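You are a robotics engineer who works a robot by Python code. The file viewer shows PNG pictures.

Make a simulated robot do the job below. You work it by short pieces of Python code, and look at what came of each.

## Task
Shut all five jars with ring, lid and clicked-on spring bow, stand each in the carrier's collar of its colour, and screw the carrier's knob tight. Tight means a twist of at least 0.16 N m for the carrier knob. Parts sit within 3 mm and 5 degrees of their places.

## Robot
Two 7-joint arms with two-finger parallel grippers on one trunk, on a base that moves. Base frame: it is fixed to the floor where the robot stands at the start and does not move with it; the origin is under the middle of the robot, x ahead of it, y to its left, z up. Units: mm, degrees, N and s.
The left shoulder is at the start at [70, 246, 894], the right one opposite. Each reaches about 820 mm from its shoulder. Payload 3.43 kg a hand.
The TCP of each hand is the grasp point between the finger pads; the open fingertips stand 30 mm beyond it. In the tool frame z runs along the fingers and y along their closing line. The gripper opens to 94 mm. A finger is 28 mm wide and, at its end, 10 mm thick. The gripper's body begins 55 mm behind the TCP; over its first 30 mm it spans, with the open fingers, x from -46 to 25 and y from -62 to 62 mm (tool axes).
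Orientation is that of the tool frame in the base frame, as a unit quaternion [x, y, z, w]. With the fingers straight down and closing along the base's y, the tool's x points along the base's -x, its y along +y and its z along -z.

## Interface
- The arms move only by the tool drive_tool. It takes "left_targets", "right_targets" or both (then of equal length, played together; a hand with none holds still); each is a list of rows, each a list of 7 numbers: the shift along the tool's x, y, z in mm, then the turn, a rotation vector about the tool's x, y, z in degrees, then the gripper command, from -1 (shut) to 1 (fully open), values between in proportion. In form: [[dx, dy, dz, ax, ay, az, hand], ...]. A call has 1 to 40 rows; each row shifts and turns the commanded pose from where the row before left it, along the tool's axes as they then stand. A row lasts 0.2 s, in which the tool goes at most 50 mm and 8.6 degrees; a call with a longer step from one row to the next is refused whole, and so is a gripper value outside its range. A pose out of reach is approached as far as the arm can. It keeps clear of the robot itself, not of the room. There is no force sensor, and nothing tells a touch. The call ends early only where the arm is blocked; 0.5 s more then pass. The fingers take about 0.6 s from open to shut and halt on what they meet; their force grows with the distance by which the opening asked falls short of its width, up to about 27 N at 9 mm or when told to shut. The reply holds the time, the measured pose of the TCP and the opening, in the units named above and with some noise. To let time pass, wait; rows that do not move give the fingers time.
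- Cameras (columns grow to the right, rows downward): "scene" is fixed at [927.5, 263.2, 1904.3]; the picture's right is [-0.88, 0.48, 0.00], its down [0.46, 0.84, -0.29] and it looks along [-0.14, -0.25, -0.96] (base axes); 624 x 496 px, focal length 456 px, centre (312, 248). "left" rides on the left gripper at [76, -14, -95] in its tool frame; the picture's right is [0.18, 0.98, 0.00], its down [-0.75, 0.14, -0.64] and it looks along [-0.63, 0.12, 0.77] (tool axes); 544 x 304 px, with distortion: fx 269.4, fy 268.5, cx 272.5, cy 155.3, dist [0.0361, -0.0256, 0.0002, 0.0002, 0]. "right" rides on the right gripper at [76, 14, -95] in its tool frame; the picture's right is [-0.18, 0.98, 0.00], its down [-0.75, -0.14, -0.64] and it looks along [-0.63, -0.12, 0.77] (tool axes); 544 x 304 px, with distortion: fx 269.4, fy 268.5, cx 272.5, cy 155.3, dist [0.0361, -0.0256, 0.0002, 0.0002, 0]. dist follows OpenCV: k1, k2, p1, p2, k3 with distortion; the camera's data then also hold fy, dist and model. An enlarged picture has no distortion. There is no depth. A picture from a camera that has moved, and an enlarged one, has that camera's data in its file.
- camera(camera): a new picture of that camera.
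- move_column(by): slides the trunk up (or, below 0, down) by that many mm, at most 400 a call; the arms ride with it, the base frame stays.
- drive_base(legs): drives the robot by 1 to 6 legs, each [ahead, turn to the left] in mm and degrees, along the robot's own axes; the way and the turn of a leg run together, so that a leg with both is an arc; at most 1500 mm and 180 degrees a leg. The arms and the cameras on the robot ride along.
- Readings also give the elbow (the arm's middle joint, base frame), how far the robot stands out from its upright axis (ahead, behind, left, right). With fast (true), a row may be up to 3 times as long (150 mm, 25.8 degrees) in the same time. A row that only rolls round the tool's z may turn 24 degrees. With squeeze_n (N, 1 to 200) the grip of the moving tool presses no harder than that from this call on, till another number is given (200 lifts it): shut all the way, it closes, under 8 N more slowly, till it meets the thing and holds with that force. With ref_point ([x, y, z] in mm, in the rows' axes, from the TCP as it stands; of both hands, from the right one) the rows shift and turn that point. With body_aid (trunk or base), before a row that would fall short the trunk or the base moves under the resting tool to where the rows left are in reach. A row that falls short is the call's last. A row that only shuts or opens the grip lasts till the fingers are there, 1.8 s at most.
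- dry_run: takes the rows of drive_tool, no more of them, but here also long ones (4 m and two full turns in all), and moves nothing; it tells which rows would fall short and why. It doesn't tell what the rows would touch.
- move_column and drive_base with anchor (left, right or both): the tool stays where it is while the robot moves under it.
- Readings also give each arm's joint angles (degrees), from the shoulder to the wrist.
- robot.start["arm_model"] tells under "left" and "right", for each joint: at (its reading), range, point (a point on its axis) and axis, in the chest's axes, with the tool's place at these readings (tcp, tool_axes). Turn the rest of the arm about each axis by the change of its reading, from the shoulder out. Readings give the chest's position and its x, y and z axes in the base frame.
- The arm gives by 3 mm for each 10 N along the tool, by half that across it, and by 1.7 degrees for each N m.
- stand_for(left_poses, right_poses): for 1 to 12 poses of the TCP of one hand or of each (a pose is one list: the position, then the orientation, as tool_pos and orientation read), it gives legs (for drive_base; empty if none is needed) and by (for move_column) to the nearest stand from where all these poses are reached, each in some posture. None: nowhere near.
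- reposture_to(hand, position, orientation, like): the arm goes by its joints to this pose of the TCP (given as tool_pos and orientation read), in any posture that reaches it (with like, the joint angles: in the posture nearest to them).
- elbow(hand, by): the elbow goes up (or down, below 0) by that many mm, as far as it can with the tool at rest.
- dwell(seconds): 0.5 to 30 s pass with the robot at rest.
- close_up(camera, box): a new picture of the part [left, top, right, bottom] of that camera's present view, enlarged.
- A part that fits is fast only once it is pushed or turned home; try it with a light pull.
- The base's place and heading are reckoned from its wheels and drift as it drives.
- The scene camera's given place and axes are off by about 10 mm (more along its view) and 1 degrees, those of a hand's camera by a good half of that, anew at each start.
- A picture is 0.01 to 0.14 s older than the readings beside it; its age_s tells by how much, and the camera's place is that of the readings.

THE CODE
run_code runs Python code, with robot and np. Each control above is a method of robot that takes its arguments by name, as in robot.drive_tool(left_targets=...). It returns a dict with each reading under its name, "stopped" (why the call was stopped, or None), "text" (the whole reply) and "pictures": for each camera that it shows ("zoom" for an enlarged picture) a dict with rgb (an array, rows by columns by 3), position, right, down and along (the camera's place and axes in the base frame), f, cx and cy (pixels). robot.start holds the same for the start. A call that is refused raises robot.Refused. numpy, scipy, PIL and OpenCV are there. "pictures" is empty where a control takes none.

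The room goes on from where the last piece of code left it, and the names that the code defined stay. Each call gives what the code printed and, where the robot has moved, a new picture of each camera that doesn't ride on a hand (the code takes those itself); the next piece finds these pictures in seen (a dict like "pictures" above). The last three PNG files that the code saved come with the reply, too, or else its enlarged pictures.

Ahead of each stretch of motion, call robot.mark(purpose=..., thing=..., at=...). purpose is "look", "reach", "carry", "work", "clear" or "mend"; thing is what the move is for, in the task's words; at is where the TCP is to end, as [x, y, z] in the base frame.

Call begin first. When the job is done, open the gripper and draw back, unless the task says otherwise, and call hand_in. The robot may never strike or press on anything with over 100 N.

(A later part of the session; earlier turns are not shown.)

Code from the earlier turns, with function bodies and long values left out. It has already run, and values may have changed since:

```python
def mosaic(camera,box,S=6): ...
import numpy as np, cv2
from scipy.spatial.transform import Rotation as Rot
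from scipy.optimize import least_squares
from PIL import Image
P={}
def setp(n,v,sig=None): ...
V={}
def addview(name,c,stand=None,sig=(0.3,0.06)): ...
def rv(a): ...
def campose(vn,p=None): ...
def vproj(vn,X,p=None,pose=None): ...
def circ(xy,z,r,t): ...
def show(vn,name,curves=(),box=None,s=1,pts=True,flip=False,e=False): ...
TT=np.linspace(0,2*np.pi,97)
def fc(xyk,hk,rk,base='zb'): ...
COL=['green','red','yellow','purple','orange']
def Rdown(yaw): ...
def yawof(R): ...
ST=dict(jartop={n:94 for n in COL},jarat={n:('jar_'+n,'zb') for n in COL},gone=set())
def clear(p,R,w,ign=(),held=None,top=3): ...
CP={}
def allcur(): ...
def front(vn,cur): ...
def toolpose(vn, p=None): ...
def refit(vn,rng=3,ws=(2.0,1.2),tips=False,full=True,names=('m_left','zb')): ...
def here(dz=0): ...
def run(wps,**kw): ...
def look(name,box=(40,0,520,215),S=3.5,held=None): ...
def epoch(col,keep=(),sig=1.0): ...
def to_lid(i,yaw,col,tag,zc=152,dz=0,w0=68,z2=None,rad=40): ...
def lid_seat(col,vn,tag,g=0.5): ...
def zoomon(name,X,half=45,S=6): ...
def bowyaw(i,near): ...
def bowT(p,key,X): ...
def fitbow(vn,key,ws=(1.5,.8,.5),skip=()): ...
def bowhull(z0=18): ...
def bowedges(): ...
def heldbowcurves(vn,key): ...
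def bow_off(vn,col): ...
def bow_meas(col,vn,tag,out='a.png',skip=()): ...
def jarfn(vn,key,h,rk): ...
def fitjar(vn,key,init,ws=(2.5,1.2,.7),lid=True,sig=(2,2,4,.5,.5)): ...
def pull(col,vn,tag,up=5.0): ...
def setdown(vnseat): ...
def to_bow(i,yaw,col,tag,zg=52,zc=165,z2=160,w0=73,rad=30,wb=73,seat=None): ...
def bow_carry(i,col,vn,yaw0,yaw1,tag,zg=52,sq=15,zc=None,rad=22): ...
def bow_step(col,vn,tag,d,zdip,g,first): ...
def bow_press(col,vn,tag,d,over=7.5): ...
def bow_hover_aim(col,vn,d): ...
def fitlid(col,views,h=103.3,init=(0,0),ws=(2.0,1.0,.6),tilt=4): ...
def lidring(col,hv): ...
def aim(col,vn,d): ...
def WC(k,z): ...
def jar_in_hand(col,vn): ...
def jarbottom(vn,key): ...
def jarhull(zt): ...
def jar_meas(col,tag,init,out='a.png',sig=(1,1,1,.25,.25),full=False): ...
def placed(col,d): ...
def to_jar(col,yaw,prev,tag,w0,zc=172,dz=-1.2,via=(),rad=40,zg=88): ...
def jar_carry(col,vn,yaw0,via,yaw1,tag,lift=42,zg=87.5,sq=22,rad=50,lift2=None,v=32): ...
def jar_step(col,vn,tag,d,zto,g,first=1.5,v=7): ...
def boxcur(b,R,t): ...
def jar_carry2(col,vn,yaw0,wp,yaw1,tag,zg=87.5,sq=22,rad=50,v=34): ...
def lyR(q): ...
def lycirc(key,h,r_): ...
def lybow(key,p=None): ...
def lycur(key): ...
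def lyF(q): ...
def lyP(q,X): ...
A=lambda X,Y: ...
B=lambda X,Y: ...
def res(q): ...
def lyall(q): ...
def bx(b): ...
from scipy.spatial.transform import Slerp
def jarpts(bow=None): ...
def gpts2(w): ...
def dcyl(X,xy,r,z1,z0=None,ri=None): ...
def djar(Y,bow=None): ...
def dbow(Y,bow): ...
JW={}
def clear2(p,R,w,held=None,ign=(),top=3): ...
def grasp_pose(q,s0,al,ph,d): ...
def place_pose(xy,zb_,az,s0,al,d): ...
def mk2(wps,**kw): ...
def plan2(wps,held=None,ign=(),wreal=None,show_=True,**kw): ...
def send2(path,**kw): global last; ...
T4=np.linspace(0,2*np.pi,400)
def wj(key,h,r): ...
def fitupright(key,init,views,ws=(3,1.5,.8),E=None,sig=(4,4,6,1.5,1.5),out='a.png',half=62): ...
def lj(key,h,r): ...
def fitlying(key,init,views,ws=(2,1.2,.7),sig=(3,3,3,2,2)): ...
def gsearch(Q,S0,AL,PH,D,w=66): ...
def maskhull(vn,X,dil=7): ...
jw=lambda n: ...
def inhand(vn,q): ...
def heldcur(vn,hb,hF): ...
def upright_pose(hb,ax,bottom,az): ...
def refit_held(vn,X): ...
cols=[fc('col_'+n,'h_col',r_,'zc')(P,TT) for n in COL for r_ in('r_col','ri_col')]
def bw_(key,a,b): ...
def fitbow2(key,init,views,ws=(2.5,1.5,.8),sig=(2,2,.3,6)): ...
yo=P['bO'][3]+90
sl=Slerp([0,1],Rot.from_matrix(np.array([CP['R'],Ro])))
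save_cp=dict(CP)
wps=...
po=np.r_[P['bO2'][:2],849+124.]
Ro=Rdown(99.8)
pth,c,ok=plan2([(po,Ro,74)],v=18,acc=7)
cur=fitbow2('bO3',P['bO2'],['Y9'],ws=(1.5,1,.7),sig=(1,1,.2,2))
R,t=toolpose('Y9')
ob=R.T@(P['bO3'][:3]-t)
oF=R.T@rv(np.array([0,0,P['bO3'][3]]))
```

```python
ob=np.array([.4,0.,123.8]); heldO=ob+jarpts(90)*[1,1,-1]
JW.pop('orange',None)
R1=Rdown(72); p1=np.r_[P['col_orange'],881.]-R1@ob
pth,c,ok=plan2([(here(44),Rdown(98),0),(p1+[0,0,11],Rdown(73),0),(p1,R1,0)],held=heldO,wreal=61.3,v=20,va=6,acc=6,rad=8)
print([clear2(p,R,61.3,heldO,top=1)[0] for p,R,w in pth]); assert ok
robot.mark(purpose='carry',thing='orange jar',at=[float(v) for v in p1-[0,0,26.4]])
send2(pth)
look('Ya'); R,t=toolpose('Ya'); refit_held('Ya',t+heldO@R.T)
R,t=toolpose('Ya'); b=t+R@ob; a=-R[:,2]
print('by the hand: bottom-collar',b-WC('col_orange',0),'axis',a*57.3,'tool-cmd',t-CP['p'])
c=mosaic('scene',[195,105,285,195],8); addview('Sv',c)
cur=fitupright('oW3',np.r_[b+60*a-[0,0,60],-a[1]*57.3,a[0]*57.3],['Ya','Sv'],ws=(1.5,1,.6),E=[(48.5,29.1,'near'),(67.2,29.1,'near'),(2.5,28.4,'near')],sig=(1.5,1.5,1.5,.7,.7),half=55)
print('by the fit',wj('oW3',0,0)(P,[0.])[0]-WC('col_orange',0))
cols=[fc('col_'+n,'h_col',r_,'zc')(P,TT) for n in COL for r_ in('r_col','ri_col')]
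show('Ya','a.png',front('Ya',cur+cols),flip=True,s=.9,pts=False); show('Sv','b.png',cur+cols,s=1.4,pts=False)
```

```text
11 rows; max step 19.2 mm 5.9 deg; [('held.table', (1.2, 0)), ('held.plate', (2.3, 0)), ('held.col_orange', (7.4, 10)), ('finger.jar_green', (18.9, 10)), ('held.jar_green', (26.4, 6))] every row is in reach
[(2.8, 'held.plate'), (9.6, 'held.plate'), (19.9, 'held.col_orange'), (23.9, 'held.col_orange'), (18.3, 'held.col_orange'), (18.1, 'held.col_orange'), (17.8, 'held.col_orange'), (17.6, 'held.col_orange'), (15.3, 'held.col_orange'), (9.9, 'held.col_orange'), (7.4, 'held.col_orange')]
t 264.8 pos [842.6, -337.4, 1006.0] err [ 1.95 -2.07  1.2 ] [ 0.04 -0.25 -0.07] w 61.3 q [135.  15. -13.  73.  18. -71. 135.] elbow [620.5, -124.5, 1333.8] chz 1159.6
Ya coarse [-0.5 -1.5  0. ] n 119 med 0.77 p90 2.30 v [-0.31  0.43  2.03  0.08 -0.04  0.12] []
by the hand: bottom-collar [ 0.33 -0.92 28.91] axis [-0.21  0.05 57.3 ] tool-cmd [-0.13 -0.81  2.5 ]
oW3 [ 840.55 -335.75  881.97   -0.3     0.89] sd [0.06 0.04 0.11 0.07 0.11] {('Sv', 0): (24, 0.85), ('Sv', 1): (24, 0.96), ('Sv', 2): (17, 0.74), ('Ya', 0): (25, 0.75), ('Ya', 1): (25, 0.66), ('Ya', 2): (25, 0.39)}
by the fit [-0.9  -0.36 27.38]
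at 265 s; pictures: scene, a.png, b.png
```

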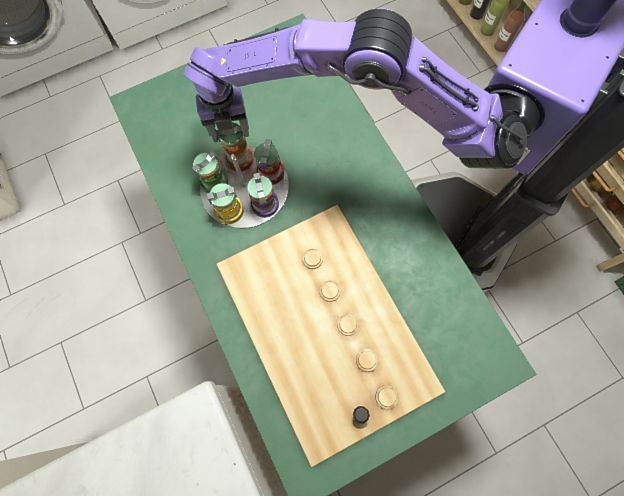

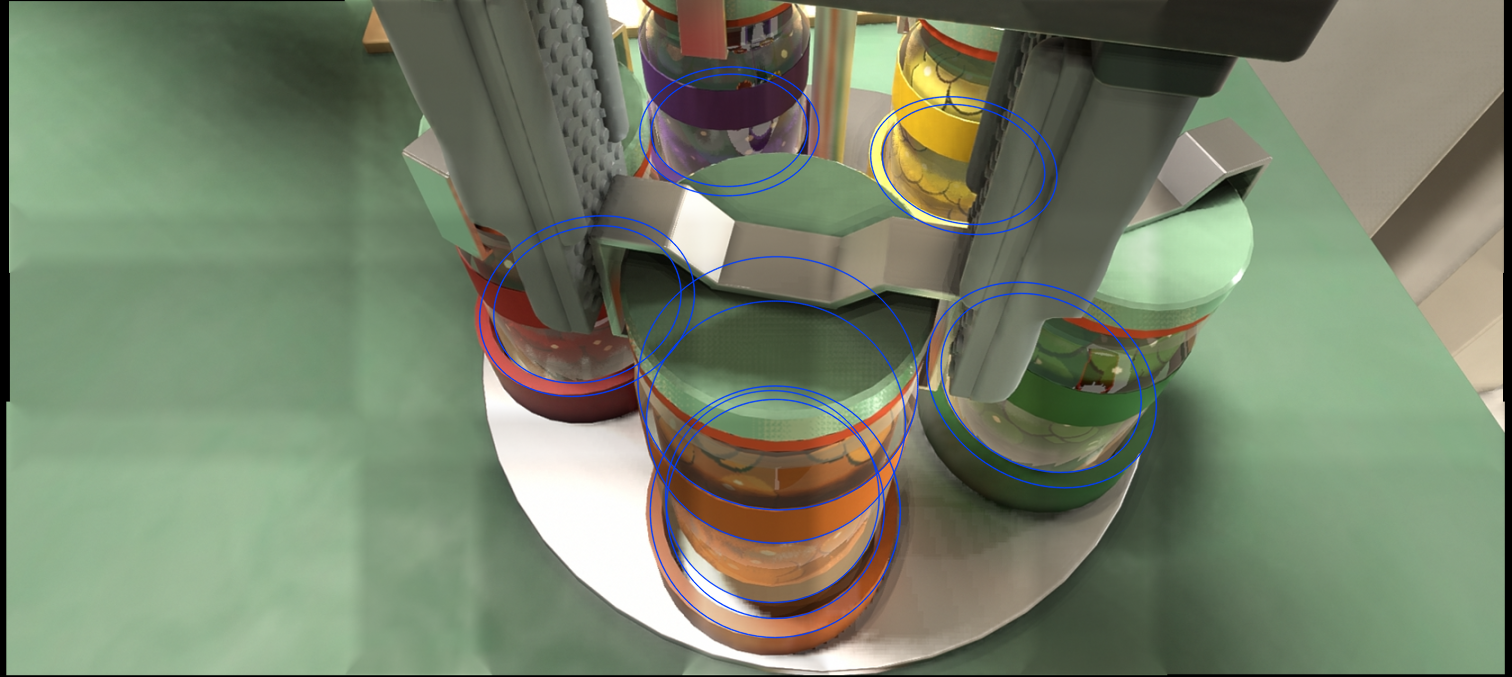

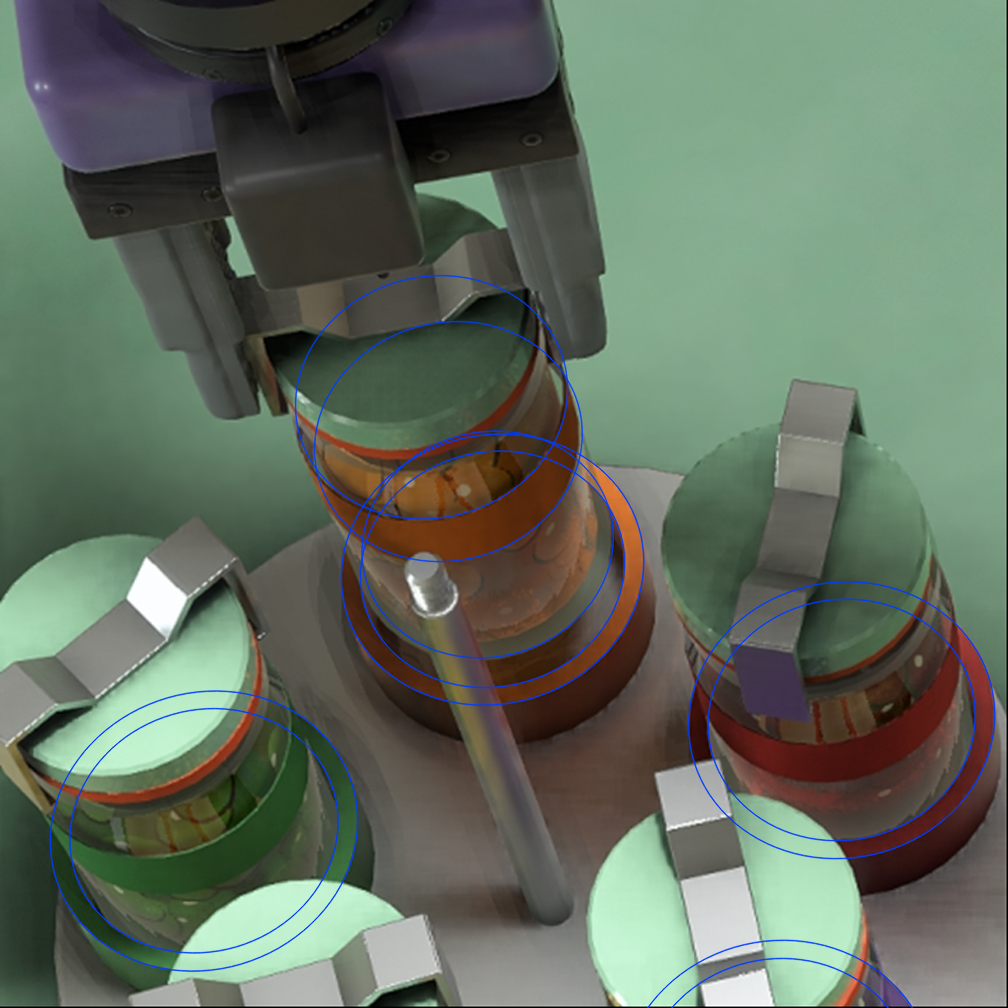

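```python
pth,c,ok=plan2([(here(-28)+[.2,.4,0],CP['R'],0)],held=heldO,wreal=61.3,v=8,acc=3); assert ok
send2(pth)
look('Yb'); R,t=toolpose('Yb'); refit_held('Yb',t+heldO@R.T)
R,t=toolpose('Yb'); b=t+R@ob; a=-R[:,2]
print('by the hand: bottom-collar',b-WC('col_orange',0),'axis',a*57.3,'tool-cmd',t-CP['p'])
c=mosaic('scene',[195,105,285,195],8); addview('Sx',c)
cur=fitupright('oW4',np.r_[b+60*a-[0,0,60],-a[1]*57.3,a[0]*57.3],['Yb','Sx'],ws=(1.5,1,.6),E=[(48.5,29.1,'near'),(67.2,29.1,'near')],sig=(1.5,1.5,1.5,.3,.3),half=55)
print('by the fit',wj('oW4',0,0)(P,[0.])[0]-WC('col_orange',0))
show('Yb','a.png',front('Yb',cur+cols),flip=True,s=.9,pts=False); show('Sx','b.png',cur+cols,s=1.2,pts=False)
```

```text
7 rows; max step 6.5 mm 0.0 deg; [('held.plate', (-1.6, 6)), ('held.col_orange', (0.9, 4)), ('finger.jar_green', (17.7, 1))] every row is in reach
t 266.5 pos [842.7, -335.7, 979.2] err [ 1.85 -0.77  2.4 ] [-0.08 -0.48 -0.14] w 61.3 q [132.  15. -13.  73.  17. -66. 133.] elbow [622.8, -132.8, 1325.8] chz 1159.7
Yb coarse [ 0.  -1.5  0. ] n 109 med 0.50 p90 3.47 v [-0.47  0.64  0.98  0.01 -0.01  0.01] []
by the hand: bottom-collar [ 1.82  0.32 -0.54] axis [-0.46  0.09 57.3 ] tool-cmd [0.62 0.12 1.04]
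oW4 [ 841.62 -334.93  854.05   -0.45    0.12] sd [0.07 0.05 0.12 0.17 0.23] {('Sx', 0): (20, 0.19), ('Sx', 1): (22, 0.43), ('Yb', 0): (25, 0.61), ('Yb', 1): (25, 0.92)}
by the fit [ 0.98  0.31 -0.54]
at 266 s; pictures: scene, a.png, b.png
```

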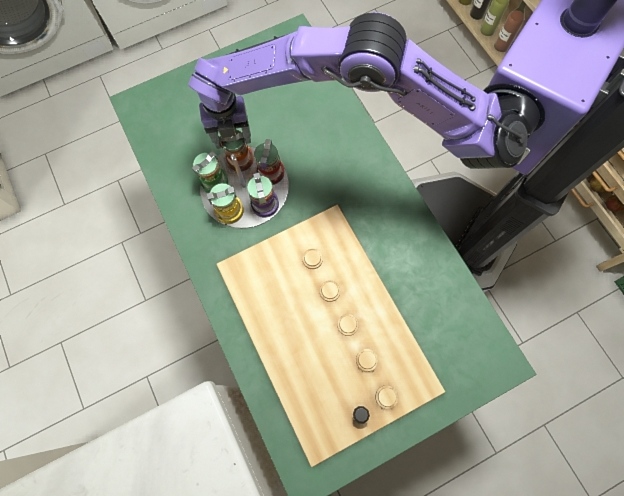

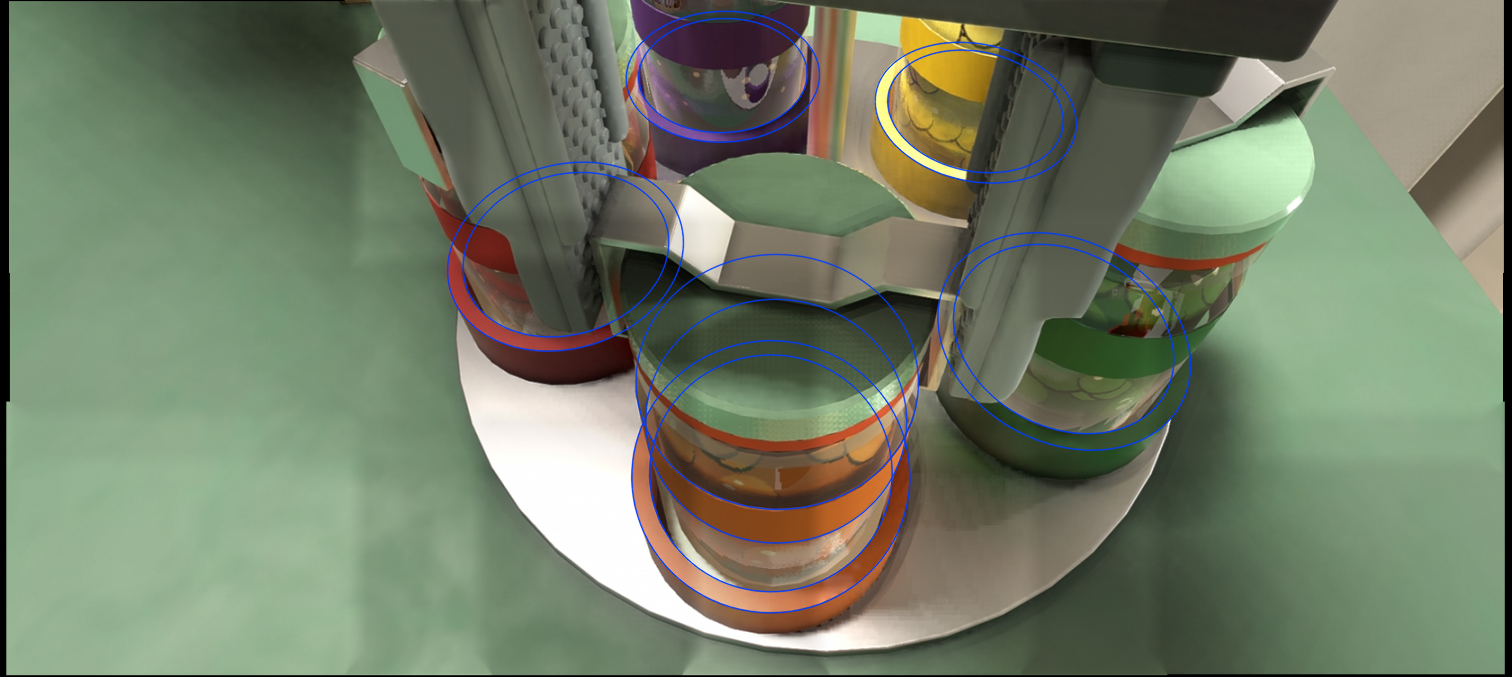

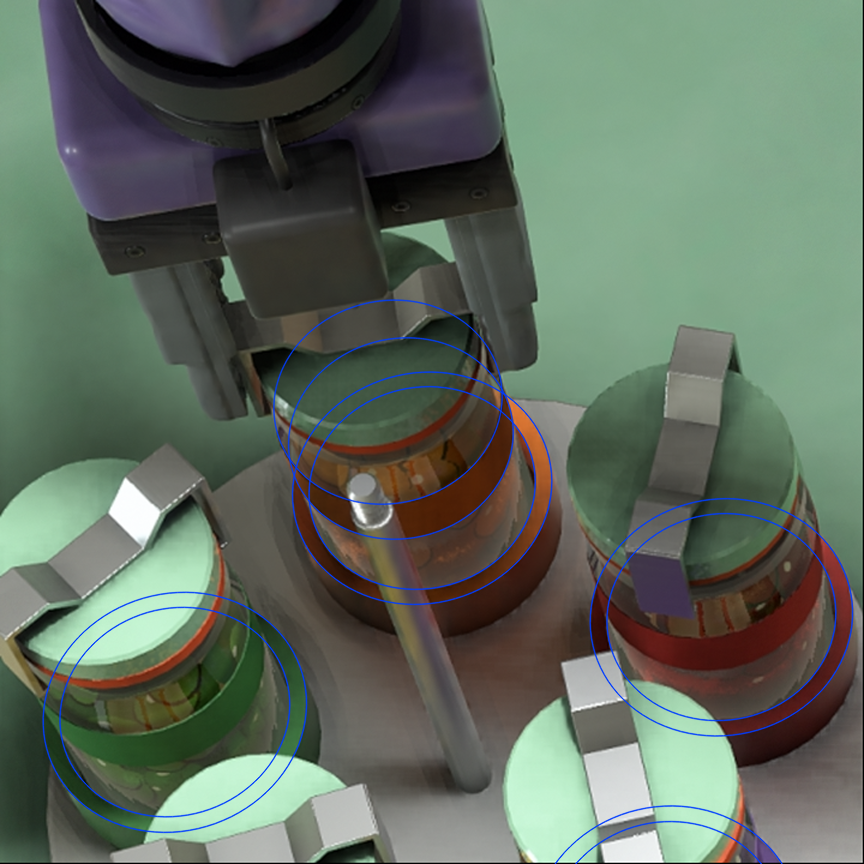

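```python
c=mosaic('scene',[345,398,377,432],14); addview('Sk',c)
def cropat(vn,X,half,size=420,cur=(),flip=None,e=True):
    uv=vproj(vn,np.array([X],float))[0]; sc=V[vn]['f']/np.linalg.norm(campose(vn)[1]-X); h=half*sc
    H,Wd=V[vn]['rgb'].shape[:2]
    im=Image.fromarray(V[vn]['rgb']).transform((size,size),Image.EXTENT,(uv[0]+.5-h,uv[1]+.5-h,uv[0]+.5+h,uv[1]+.5+h),Image.BICUBIC)
    a=np.array(im)
    if e: a=(255*(a/255.)**.55).astype(np.uint8)
    a=np.ascontiguousarray(a)
    for C in cur:
        u=(vproj(vn,np.asarray(C))-uv+h)*size/(2*h)-.5; cv2.polylines(a,[np.round(u*16).astype(np.int32)],False,(0,80,255),1,cv2.LINE_AA,4)
    if (vn[0]!='S') if flip is None else flip: a=np.ascontiguousarray(a[::-1,::-1])
    cv2.putText(a,vn,(4,18),0,.6,(255,0,0),2); return a
K=np.array([885,346,876.])
good=[]
for vn in V:
    Rr,tc=campose(vn); Z=(K-tc)@Rr
    if Z[2]<30: continue
    uv=vproj(vn,K[None])[0]; H,Wd=V[vn]['rgb'].shape[:2]
    if 0<uv[0]<Wd and 0<uv[1]<H: good.append((vn,int(np.linalg.norm(Z)),int(np.degrees(np.arcsin((tc-K)[2]/np.linalg.norm(Z))))))
print(good)
vs=['Sk','F1','F2','E2','G2','X1','Y3','X2']
ims=[cropat(v,K,36) for v in vs]
Image.fromarray(np.vstack([np.hstack(ims[:4]),np.hstack(ims[4:])])).save('a.png')
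PT=np.r_[P['car'],1002.]
good=[]
for vn in V:
    Rr,tc=campose(vn); Z=(PT-tc)@Rr
    if Z[2]<30: continue
    uv=vproj(vn,PT[None])[0]; H,Wd=V[vn]['rgb'].shape[:2]
    if 0<uv[0]<Wd and 0<uv[1]<H: good.append((vn,int(np.linalg.norm(Z)),int(np.degrees(np.arcsin((tc-PT)[2]/np.linalg.norm(Z))))))
print(good)
ims=[cropat(v,PT,16,e=False) for v in ['R2','T2','U2','Sn2']]
Image.fromarray(np.hstack(ims)).save('b.png')
```

```text
[('S0', 1035, 84), ('L0', 566, 36), ('LF', 566, 36), ('D2', 316, 42), ('D3', 311, 40), ('E1', 190, 39), ('E2', 262, 54), ('E3', 253, 53), ('F1', 129, 67), ('F2', 273, 56), ('F3', 256, 53), ('F4', 256, 53), ('F5', 257, 54), ('F6', 256, 53), ('G2', 330, 43), ('G3', 319, 41), ('G4', 317, 40), ('M2', 359, 42), ('M3', 353, 40), ('M4', 343, 39), ('M5', 343, 38), ('M6', 345, 39), ('X1', 232, 47), ('Y3', 869, 4), ('Y4', 830, 2), ('Y5', 829, 3), ('Sk', 1035, 84)]
[('S0', 1048, 59), ('A0', 329, 40), ('A1', 293, 39), ('R2', 108, 40), ('R3', 99, 33), ('T2', 95, 47), ('Sc2', 1048, 59), ('Sm', 1048, 59), ('Sm2', 1048, 59), ('Sw', 1048, 59), ('Sn', 1048, 59), ('Sn2', 1048, 59), ('Y3', 286, -10), ('So2', 1048, 59), ('Y4', 256, -20), ('Sp2', 1048, 59), ('Y5', 248, -15), ('Sq', 1048, 59), ('Sr2', 1048, 59), ('Ss', 1048, 59), ('St', 1048, 59), ('Su', 1048, 59), ('Sv', 1048, 59), ('Sx', 1048, 59)]
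at 266 s; pictures: a.png, b.png
```

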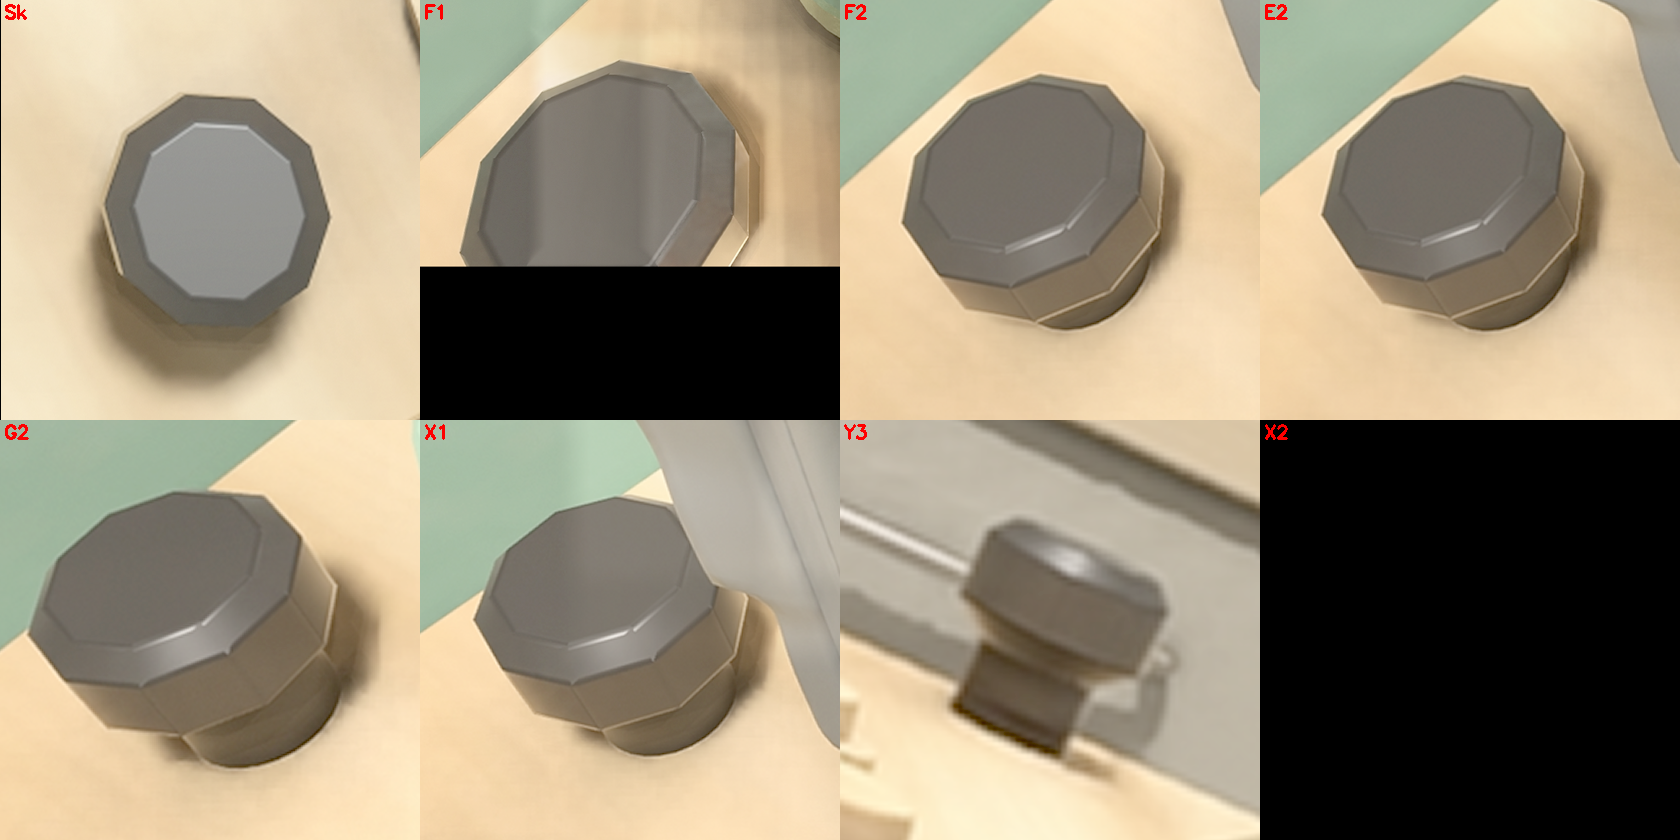

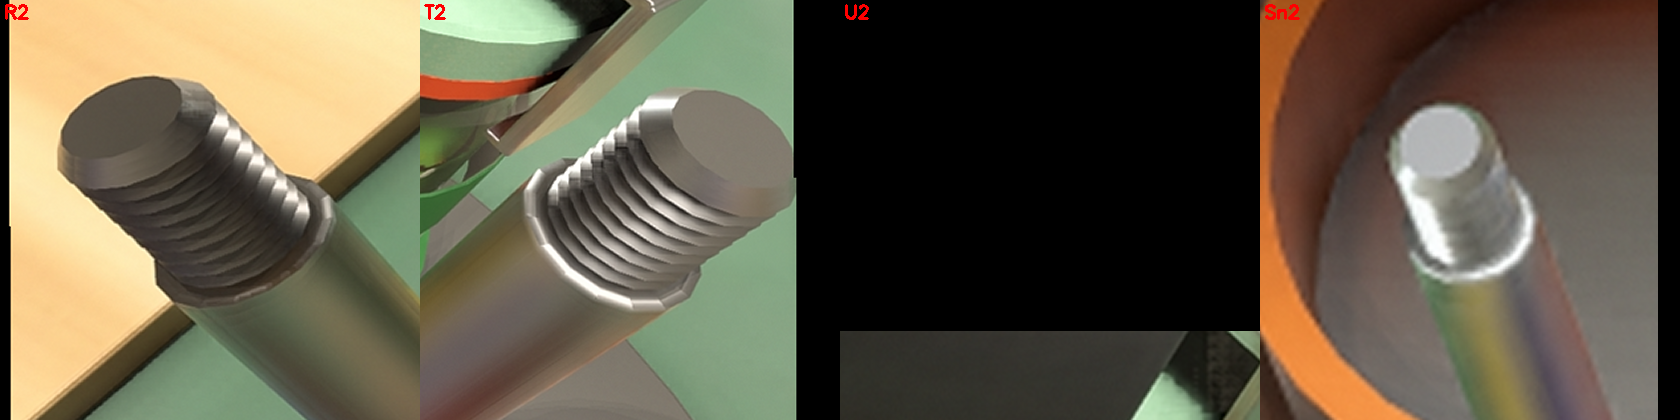

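```python
def uncrop(vn,X,half,pts,off=(0,0),size=420):
    uv=vproj(vn,np.array([X],float))[0]; sc=V[vn]['f']/np.linalg.norm(campose(vn)[1]-X); h=half*sc
    a=np.array(pts,float)-off
    if vn[0]!='S': a=size-1-a
    return uv-h+(a+.5)*2*h/size
KO={'Sk':((0,0),{'st':[(186,96),(255,99),(310,145),(330,217),(307,287),(181,324),(125,276),(107,204),(129,135)],'top':[(196,124),(249,125),(291,161),(305,215),(288,267),(244,299),(192,297),(150,261),(135,206),(153,154)]}),
 'F2':((840,0),{'top':[(1005,250),(1064,229),(1105,179),(1113,125),(949,240)],'st':[(938,274),(1011,287),(1089,259),(1141,196),(1145,130),(902,220)],'sb':[(968,309),(1036,322),(1110,292),(1159,230),(1164,169)]}),
 'G2':((0,420),{'top':[(135,646),(200,626),(248,580),(76,641)],'st':[(65,680),(142,686),(229,651),(291,594),(301,535),(28,633)],'sb':[(108,728),(180,735),(325,650),(336,587)]}),
 'X1':((420,420),{'top':[(570,647),(633,629),(680,584)],'st':[(501,667),(573,683),(653,659),(474,619)],'sb':[(534,713),(602,731),(736,657),(747,595)]}),
 'F1':((420,0),{'top':[(696,199),(704,135),(668,84)],'st':[(733,214),(736,131),(691,73),(620,61),(541,100),(481,162)],'sb':[(749,235),(751,153)]})}
def kv(q,lv):
    r_,h={'top':(q[4],q[5]),'st':(q[3],q[6]),'sb':(q[3],q[7])}[lv]; a=np.radians(q[2]+36*np.arange(11))
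    return np.c_[q[0]+r_*np.cos(a),q[1]+r_*np.sin(a),np.full(11,P['zb'][0]+h)]
def kres(q):
    r=[]
    for vn,(off,D) in KO.items():
        sc=V[vn]['f']/np.linalg.norm(campose(vn)[1]-K)
        for lv,pts in D.items():
            U=uncrop(vn,K,36,pts,off); C=vproj(vn,kv(q,lv))
            for u in U: r+=list((C[np.argmin(np.linalg.norm(C-u,axis=1))]-u)/sc*(.5 if vn=='Sk' else 1))
    return np.array(r)
best=min((least_squares(kres,[884,346,a0,18.7,14,35,31,19],loss='soft_l1',f_scale=.3) for a0 in(0,9,18,27)),key=lambda s:s.cost); KQ=best.x; print(KQ,np.median(abs(best.fun)),abs(best.fun).max())
kc=lambda q,rs=10.5:[kv(q,l) for l in('top','st','sb')]+[circ(q[:2],P['zb'][0],rs,T4),circ(q[:2],P['zb'][0]+13,rs,T4)]
vs=['Sk','F1','F2','E1','G2','X1','Y3','M5']
ims=[cropat(v,K,36,cur=kc(KQ)) for v in vs]
Image.fromarray(np.vstack([np.hstack(ims[:4]),np.hstack(ims[4:])])).save('a.png')
pc=lambda xy,zt,zs:[circ(xy,zt,4,T4),circ(xy,zt-1,5,T4),circ(xy,zs,6.5,T4)]
ims=[cropat(v,PT,16,e=False,cur=pc(P['car'],854.6+157,854.6+145)) for v in ['R2','T2','R3','Sn2']]
Image.fromarray(np.hstack(ims)).save('b.png')
```

```text
[884.66 345.74   4.15  17.92  13.87  35.1   31.51  19.44] 0.1550340802115878 1.2861194627194246
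at 266 s; pictures: a.png, b.png
```

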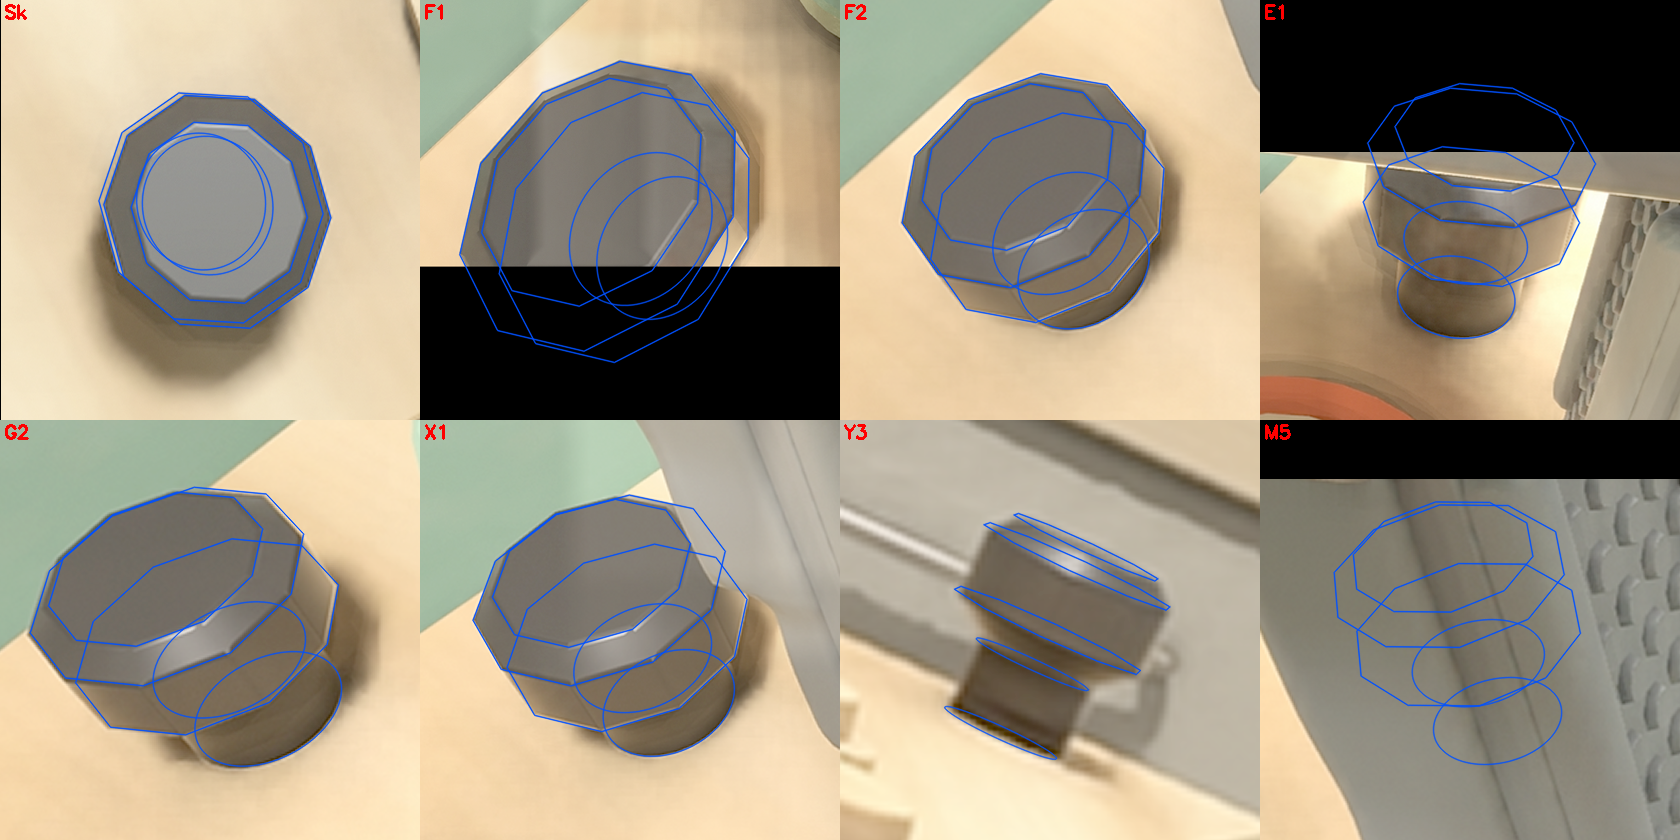

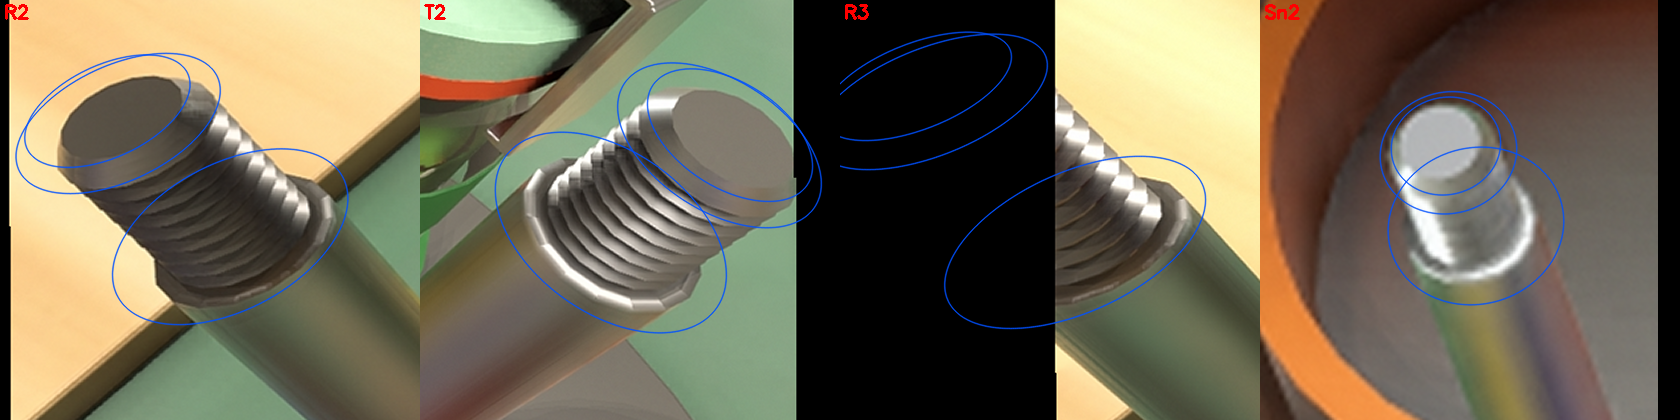

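```python
JW['orange']=(np.r_[P['oW4'][:2],854.6],np.eye(3),-18.)
setp('jc_orange',P['oW4'][:2],1.); ST['jarat']['orange']=('jc_orange','zc2'); ST['heldjar']=set()
setp('knob',KQ[:2],.5)
CP['p']=CP['p']+[.3,0,0]
save_cp=dict(CP); CP['w']=73
yp=P['bP'][3]-90; Rpu=Rdown(yp); ppu=np.r_[842.2,-191.3,854.6+126]
wps=[(here(42),Rdown(70),73),(np.array([792,-270,1022.]),Rdown(22),75),(ppu+[-4,0,40],Rdown(yp+3),75),(ppu+[0,0,26],Rpu,75)]
pth,c,ok=plan2(wps,v=26,va=7.8,acc=11,rad=14)
print([clear2(p,R,w,top=1)[0] for p,R,w in pth])
CP.update(save_cp); assert ok and c>4
robot.mark(purpose='clear',thing='orange jar',at=[float(v) for v in here(42)])
send2([(here(),CP['R'],73)])
robot.mark(purpose='reach',thing='spring bow of the purple jar',at=[float(v) for v in ppu])
send2(pth)
JWo=JW.pop('orange'); look('Yc'); refit('Yc',rng=1.5,ws=(1.5,1.),full=False,names=()); JW['orange']=JWo
c=mosaic('scene',[185,115,295,235],8); addview('Sy2',c)
cur=fitbow2('bP2',P['bP'],['Yc','St'],ws=(2,1.2,.7),sig=(2,2,1.5,3))
R,t=toolpose('Yc'); print('tool',t,'cmd',CP['p'],yawof(R))
show('Yc','a.png',front('Yc',cur+cols),flip=True,s=.9,pts=False); show('Sy2','b.png',[],s=1.1,pts=False)
```

```text
16 rows; max step 20.1 mm 7.6 deg; [('finger.jar_orange', (4.8, 0)), ('finger.jar_purple', (10.3, 15)), ('finger.jar_red', (12.3, 15)), ('finger.jar_green', (15.2, 0)), ('finger.post', (21.9, 12))] every row is in reach
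[(4.8, 'finger.jar_orange'), (5.0, 'finger.jar_orange'), (19.7, 'finger.jar_orange'), (21.2, 'finger.jar_orange'), (21.7, 'finger.jar_orange'), (22.3, 'finger.jar_orange'), (22.8, 'finger.jar_orange'), (23.3, 'finger.jar_orange'), (24.2, 'finger.jar_orange'), (29.8, 'finger.jar_orange'), (25.6, 'finger.jar_red'), (22.9, 'finger.jar_purple'), (22.2, 'finger.post'), (21.1, 'finger.jar_purple'), (13.6, 'finger.jar_purple'), (10.3, 'finger.jar_purple')]
t 267.0 pos [843.7, -336.4, 977.4] err [ 2.55 -1.47  0.6 ] [ 0.2  -0.28  0.02] w 72.3 q [132.  15. -12.  73.  18. -67. 134.] elbow [623.1, -131.3, 1322.3] chz 1159.6
t 270.7 pos [843.5, -191.6, 1007.5] err [ 1.3 -0.3  0.9] [ 0.07 -0.36 -0.19] w 74.6 q [163.  40. -15.  98. -20. -67.  58.] elbow [657.2, 40.6, 1358.9] chz 1160.0
Yc coarse [0. 0. 0.] n 121 med 0.34 p90 3.70 v [-0.1  -0.05  0.03  0.   -0.06 -0.05] []
bP2 [ 842.54 -192.07  853.59   74.48] sd [0.05 0.05 0.09 0.08] 112 med 0.46
tool [ 842.76 -191.02 1007.03] cmd [ 842.2 -191.3 1006.6] -15.732575231170282
at 271 s; pictures: scene, a.png, b.png
```

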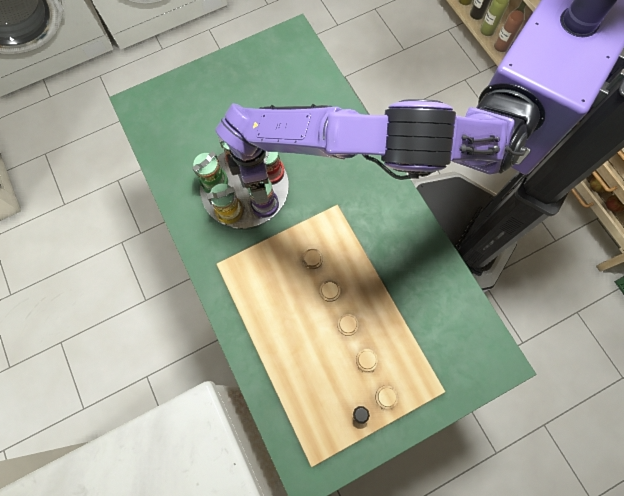

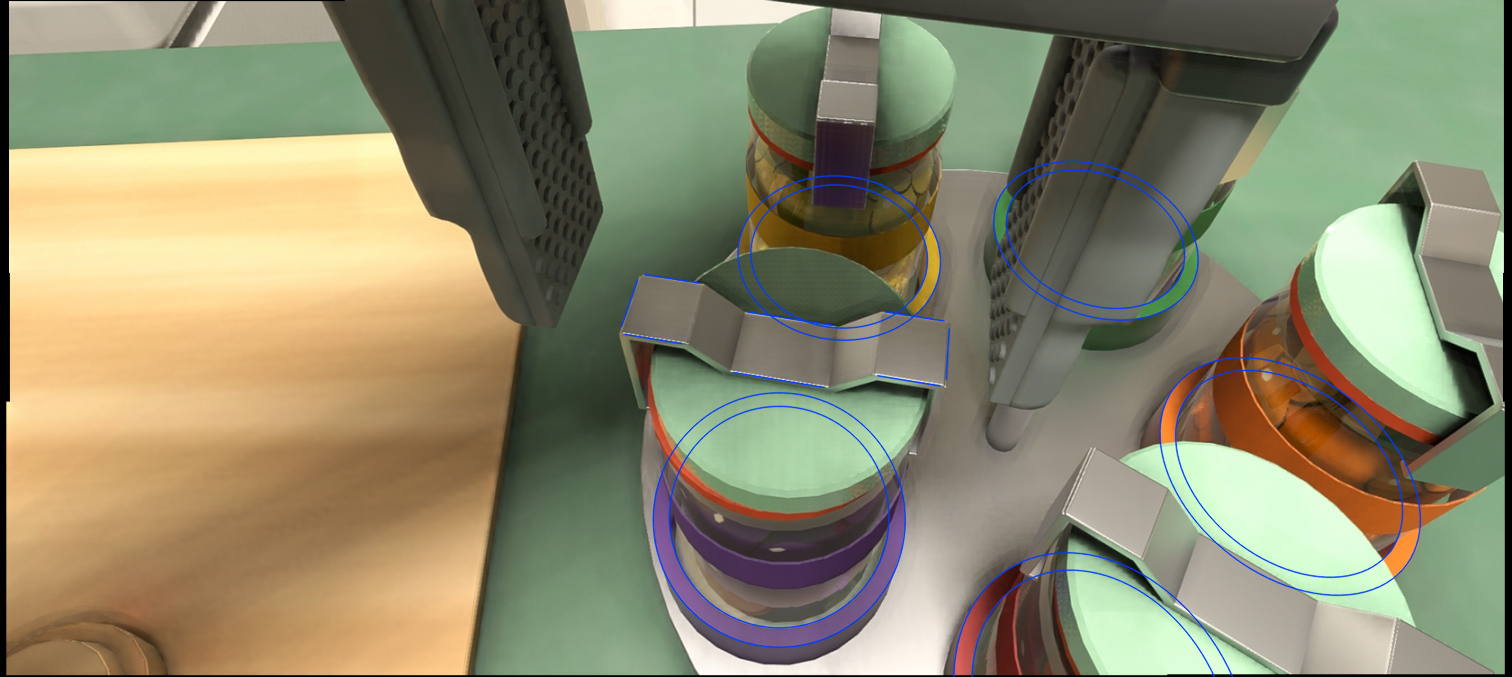

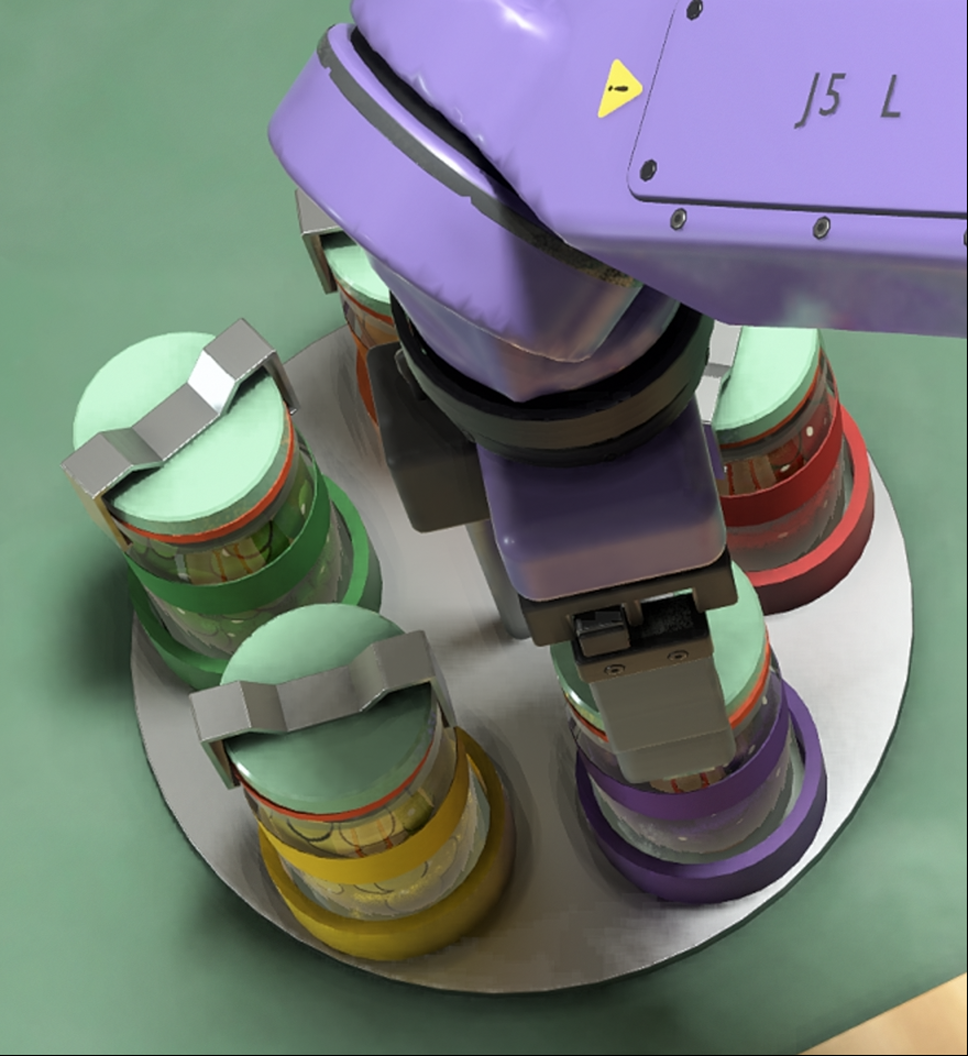

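```python
R,t=toolpose('Yc'); CP['p']=.5*(t+CP['p'])
JW['purple']=(np.r_[P['bP2'][:2],854.2],np.eye(3),74.5)
ppu=np.r_[P['bP2'][:2],854.2+127]
pth,c,ok=plan2([(ppu,Rpu,73)],v=16,acc=7); assert ok and c>4
send2(pth); send2([(ppu,Rpu,0)],squeeze_n=200)
look('Yd'); 
robot.mark(purpose='work',thing='spring bow of the purple jar',at=[float(v) for v in here(5.5)])
send2([(here(2.5),Rpu,0),(here(5.5),Rpu,0)])
look('Ye')
for vn in('Yd','Ye'):
    refit_held(vn,jw('purple')); print(toolpose(vn)[1])
a=show('Yd',None,[],box=(560,20,1140,640),s=1.5,flip=True,pts=False); b=show('Ye',None,[],box=(560,20,1140,640),s=1.5,flip=True,pts=False)
Image.fromarray(np.hstack([a,b])).save('a.png')
```

```text
5 rows; max step 7.7 mm 0.0 deg; [('finger.jar_purple', (5.2, 2)), ('finger.jar_red', (9.4, 1))] every row is in reach
t 272.1 pos [843.4, -193.1, 981.0] err [ 0.86 -1.03 -0.2 ] [ 0.18 -0.37 -0.19] w 72.7 q [159.  41. -14.  98. -22. -63.  57.] elbow [665.4, 31.1, 1350.2] chz 1160.0
t 273.1 pos [843.3, -192.6, 980.8] err [ 0.76 -0.53 -0.4 ] [ 0.18 -0.37 -0.19] w 61.2 q [159.  41. -14.  98. -22. -62.  57.] elbow [665.4, 31.1, 1350.2] chz 1159.9
t 274.0 pos [843.7, -193.1, 984.7] err [ 1.16 -1.03 -2.  ] [ 0.18 -0.37 -0.19] w 61.2 q [160.  40. -15.  99. -22. -63.  57.] elbow [665.0, 31.4, 1353.5] chz 1159.9
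Yd coarse [0.5 1.  0. ] n 94 med 0.23 p90 5.20 v [-0.33 -0.63 -0.19 -0.01  0.04  0.02] []
[ 842.48 -192.46  980.66]
Ye coarse [0. 1. 0.] n 88 med 0.19 p90 0.86 v [ 0.17 -0.79 -0.23 -0.03  0.02  0.03] []
[ 843.01 -192.18  984.46]
at 274 s; pictures: scene, a.png
```

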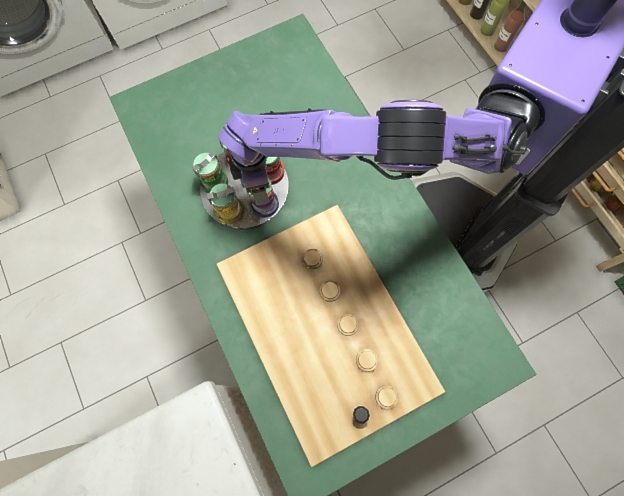

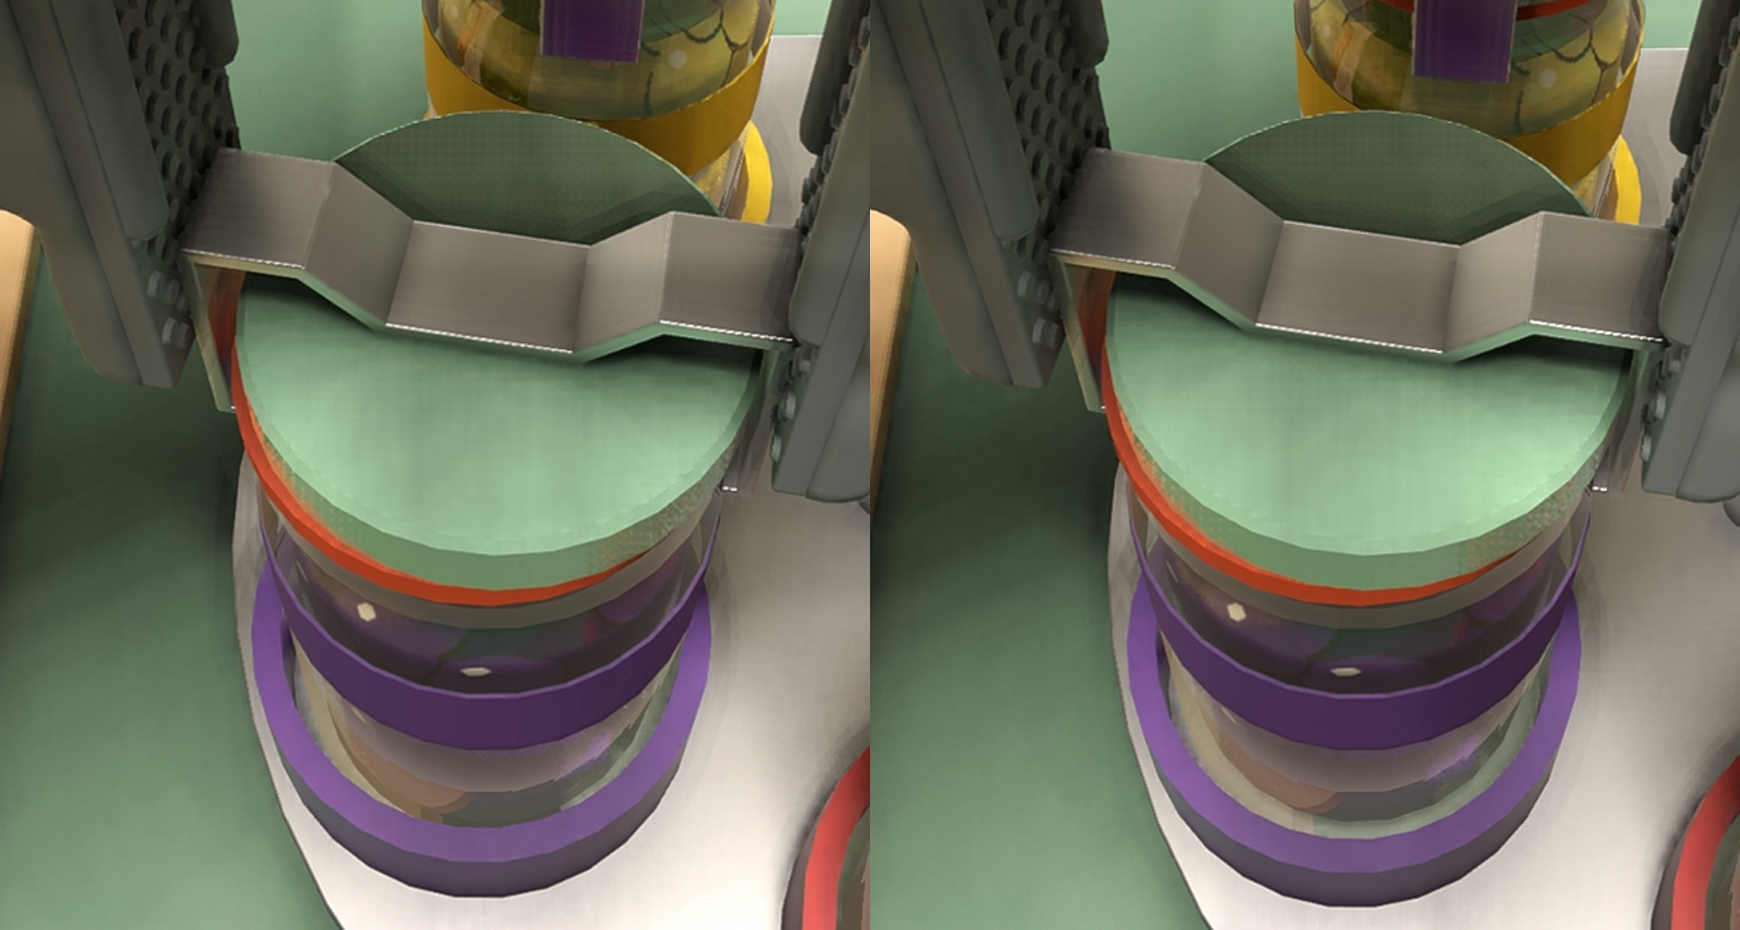

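```python
send2([(here(-3.5),Rpu,0),(here(-6),Rpu,0)])
robot.mark(purpose='clear',thing='purple jar',at=[float(v) for v in here(42)])
send2([(here(),Rpu,73)])
yk=KQ[2]+18-90+108; Rk=Rdown(yk); pk=np.r_[KQ[:2],P['zb'][0]+43]; print(yk)
wps=[(here(44),Rdown(yp+1),73),(np.array([855,-60,1020.]),Rdown(0),66),(pk+[-3,-25,62],Rdown(yk-3),54),(pk+[0,0,34],Rk,52)]
pth,c,ok=plan2(wps,v=40,va=7,acc=13,rad=22)
print([clear2(p,R,w,top=1)[0] for p,R,w in pth][:8],clear(pk,Rk,52)); assert ok and c>4
robot.mark(purpose='reach',thing='carrier knob',at=[float(v) for v in pk])
send2(pth)
look('Yf'); refit('Yf',rng=1.5,ws=(1.5,1.),full=False,names=())
print('tool',toolpose('Yf')[1],'cmd',CP['p'])
show('Yf','a.png',front('Yf',kc(KQ)+allcur()),flip=True,s=.9,pts=False)
c=mosaic('scene',[185,115,295,235],8); addview('Sz',c); show('Sz','b.png',cols,s=1.2,pts=False)
```

```text
t 274.7 pos [844.0, -193.9, 982.7] err [ 1.46 -1.83  2.  ] [ 0.42 -0.29 -0.19] w 61.2 q [159.  40. -14.  98. -22. -63.  57.] elbow [670.7, 30.6, 1350.8] chz 1160.0
t 275.4 pos [844.3, -193.8, 982.3] err [ 1.76 -1.73  1.6 ] [-0.13 -0.1  -0.19] w 72.2 q [159.  41. -14.  98. -23. -63.  58.] elbow [671.5, 32.6, 1350.4] chz 1159.7
40.14901499427792
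19 rows; max step 39.8 mm 4.4 deg; [('finger.jar_purple', (5.1, 1)), ('finger.jar_red', (9.5, 0)), ('finger.board', (47.0, 18)), ('finger.table', (53.4, 18)), ('finger.jar_yellow', (53.5, 3))] every row is in reach
[(5.3, 'finger.jar_purple'), (11.4, 'finger.jar_purple'), (26.0, 'finger.jar_purple'), (24.9, 'finger.jar_purple'), (30.9, 'finger.jar_purple'), (63.8, 'finger.jar_purple'), (100.5, 'finger.jar_purple'), (120.9, 'finger.board')] [(7.0, 'finger', 'knob'), (15.0, 'finger', 'peg4'), (21.2, 'finger', 'pegt4')]
t 279.8 pos [885.7, 344.1, 935.1] err [ 1.04 -1.64  1.68] [ 0.    0.   -0.02] w 52.0 q [150.  59. -98.  72.  63. -71.   2.] elbow [710.0, 100.7, 1272.2] chz 1160.8
Yf coarse [1.  0.5 0. ] n 38 med 0.16 p90 0.60 v [-0.33 -0.3  -0.53 -0.01 -0.    0.04] []
tool [885.65 345.1  934.9 ] cmd [884.66 345.74 933.42]
at 280 s; pictures: scene, a.png, b.png
```

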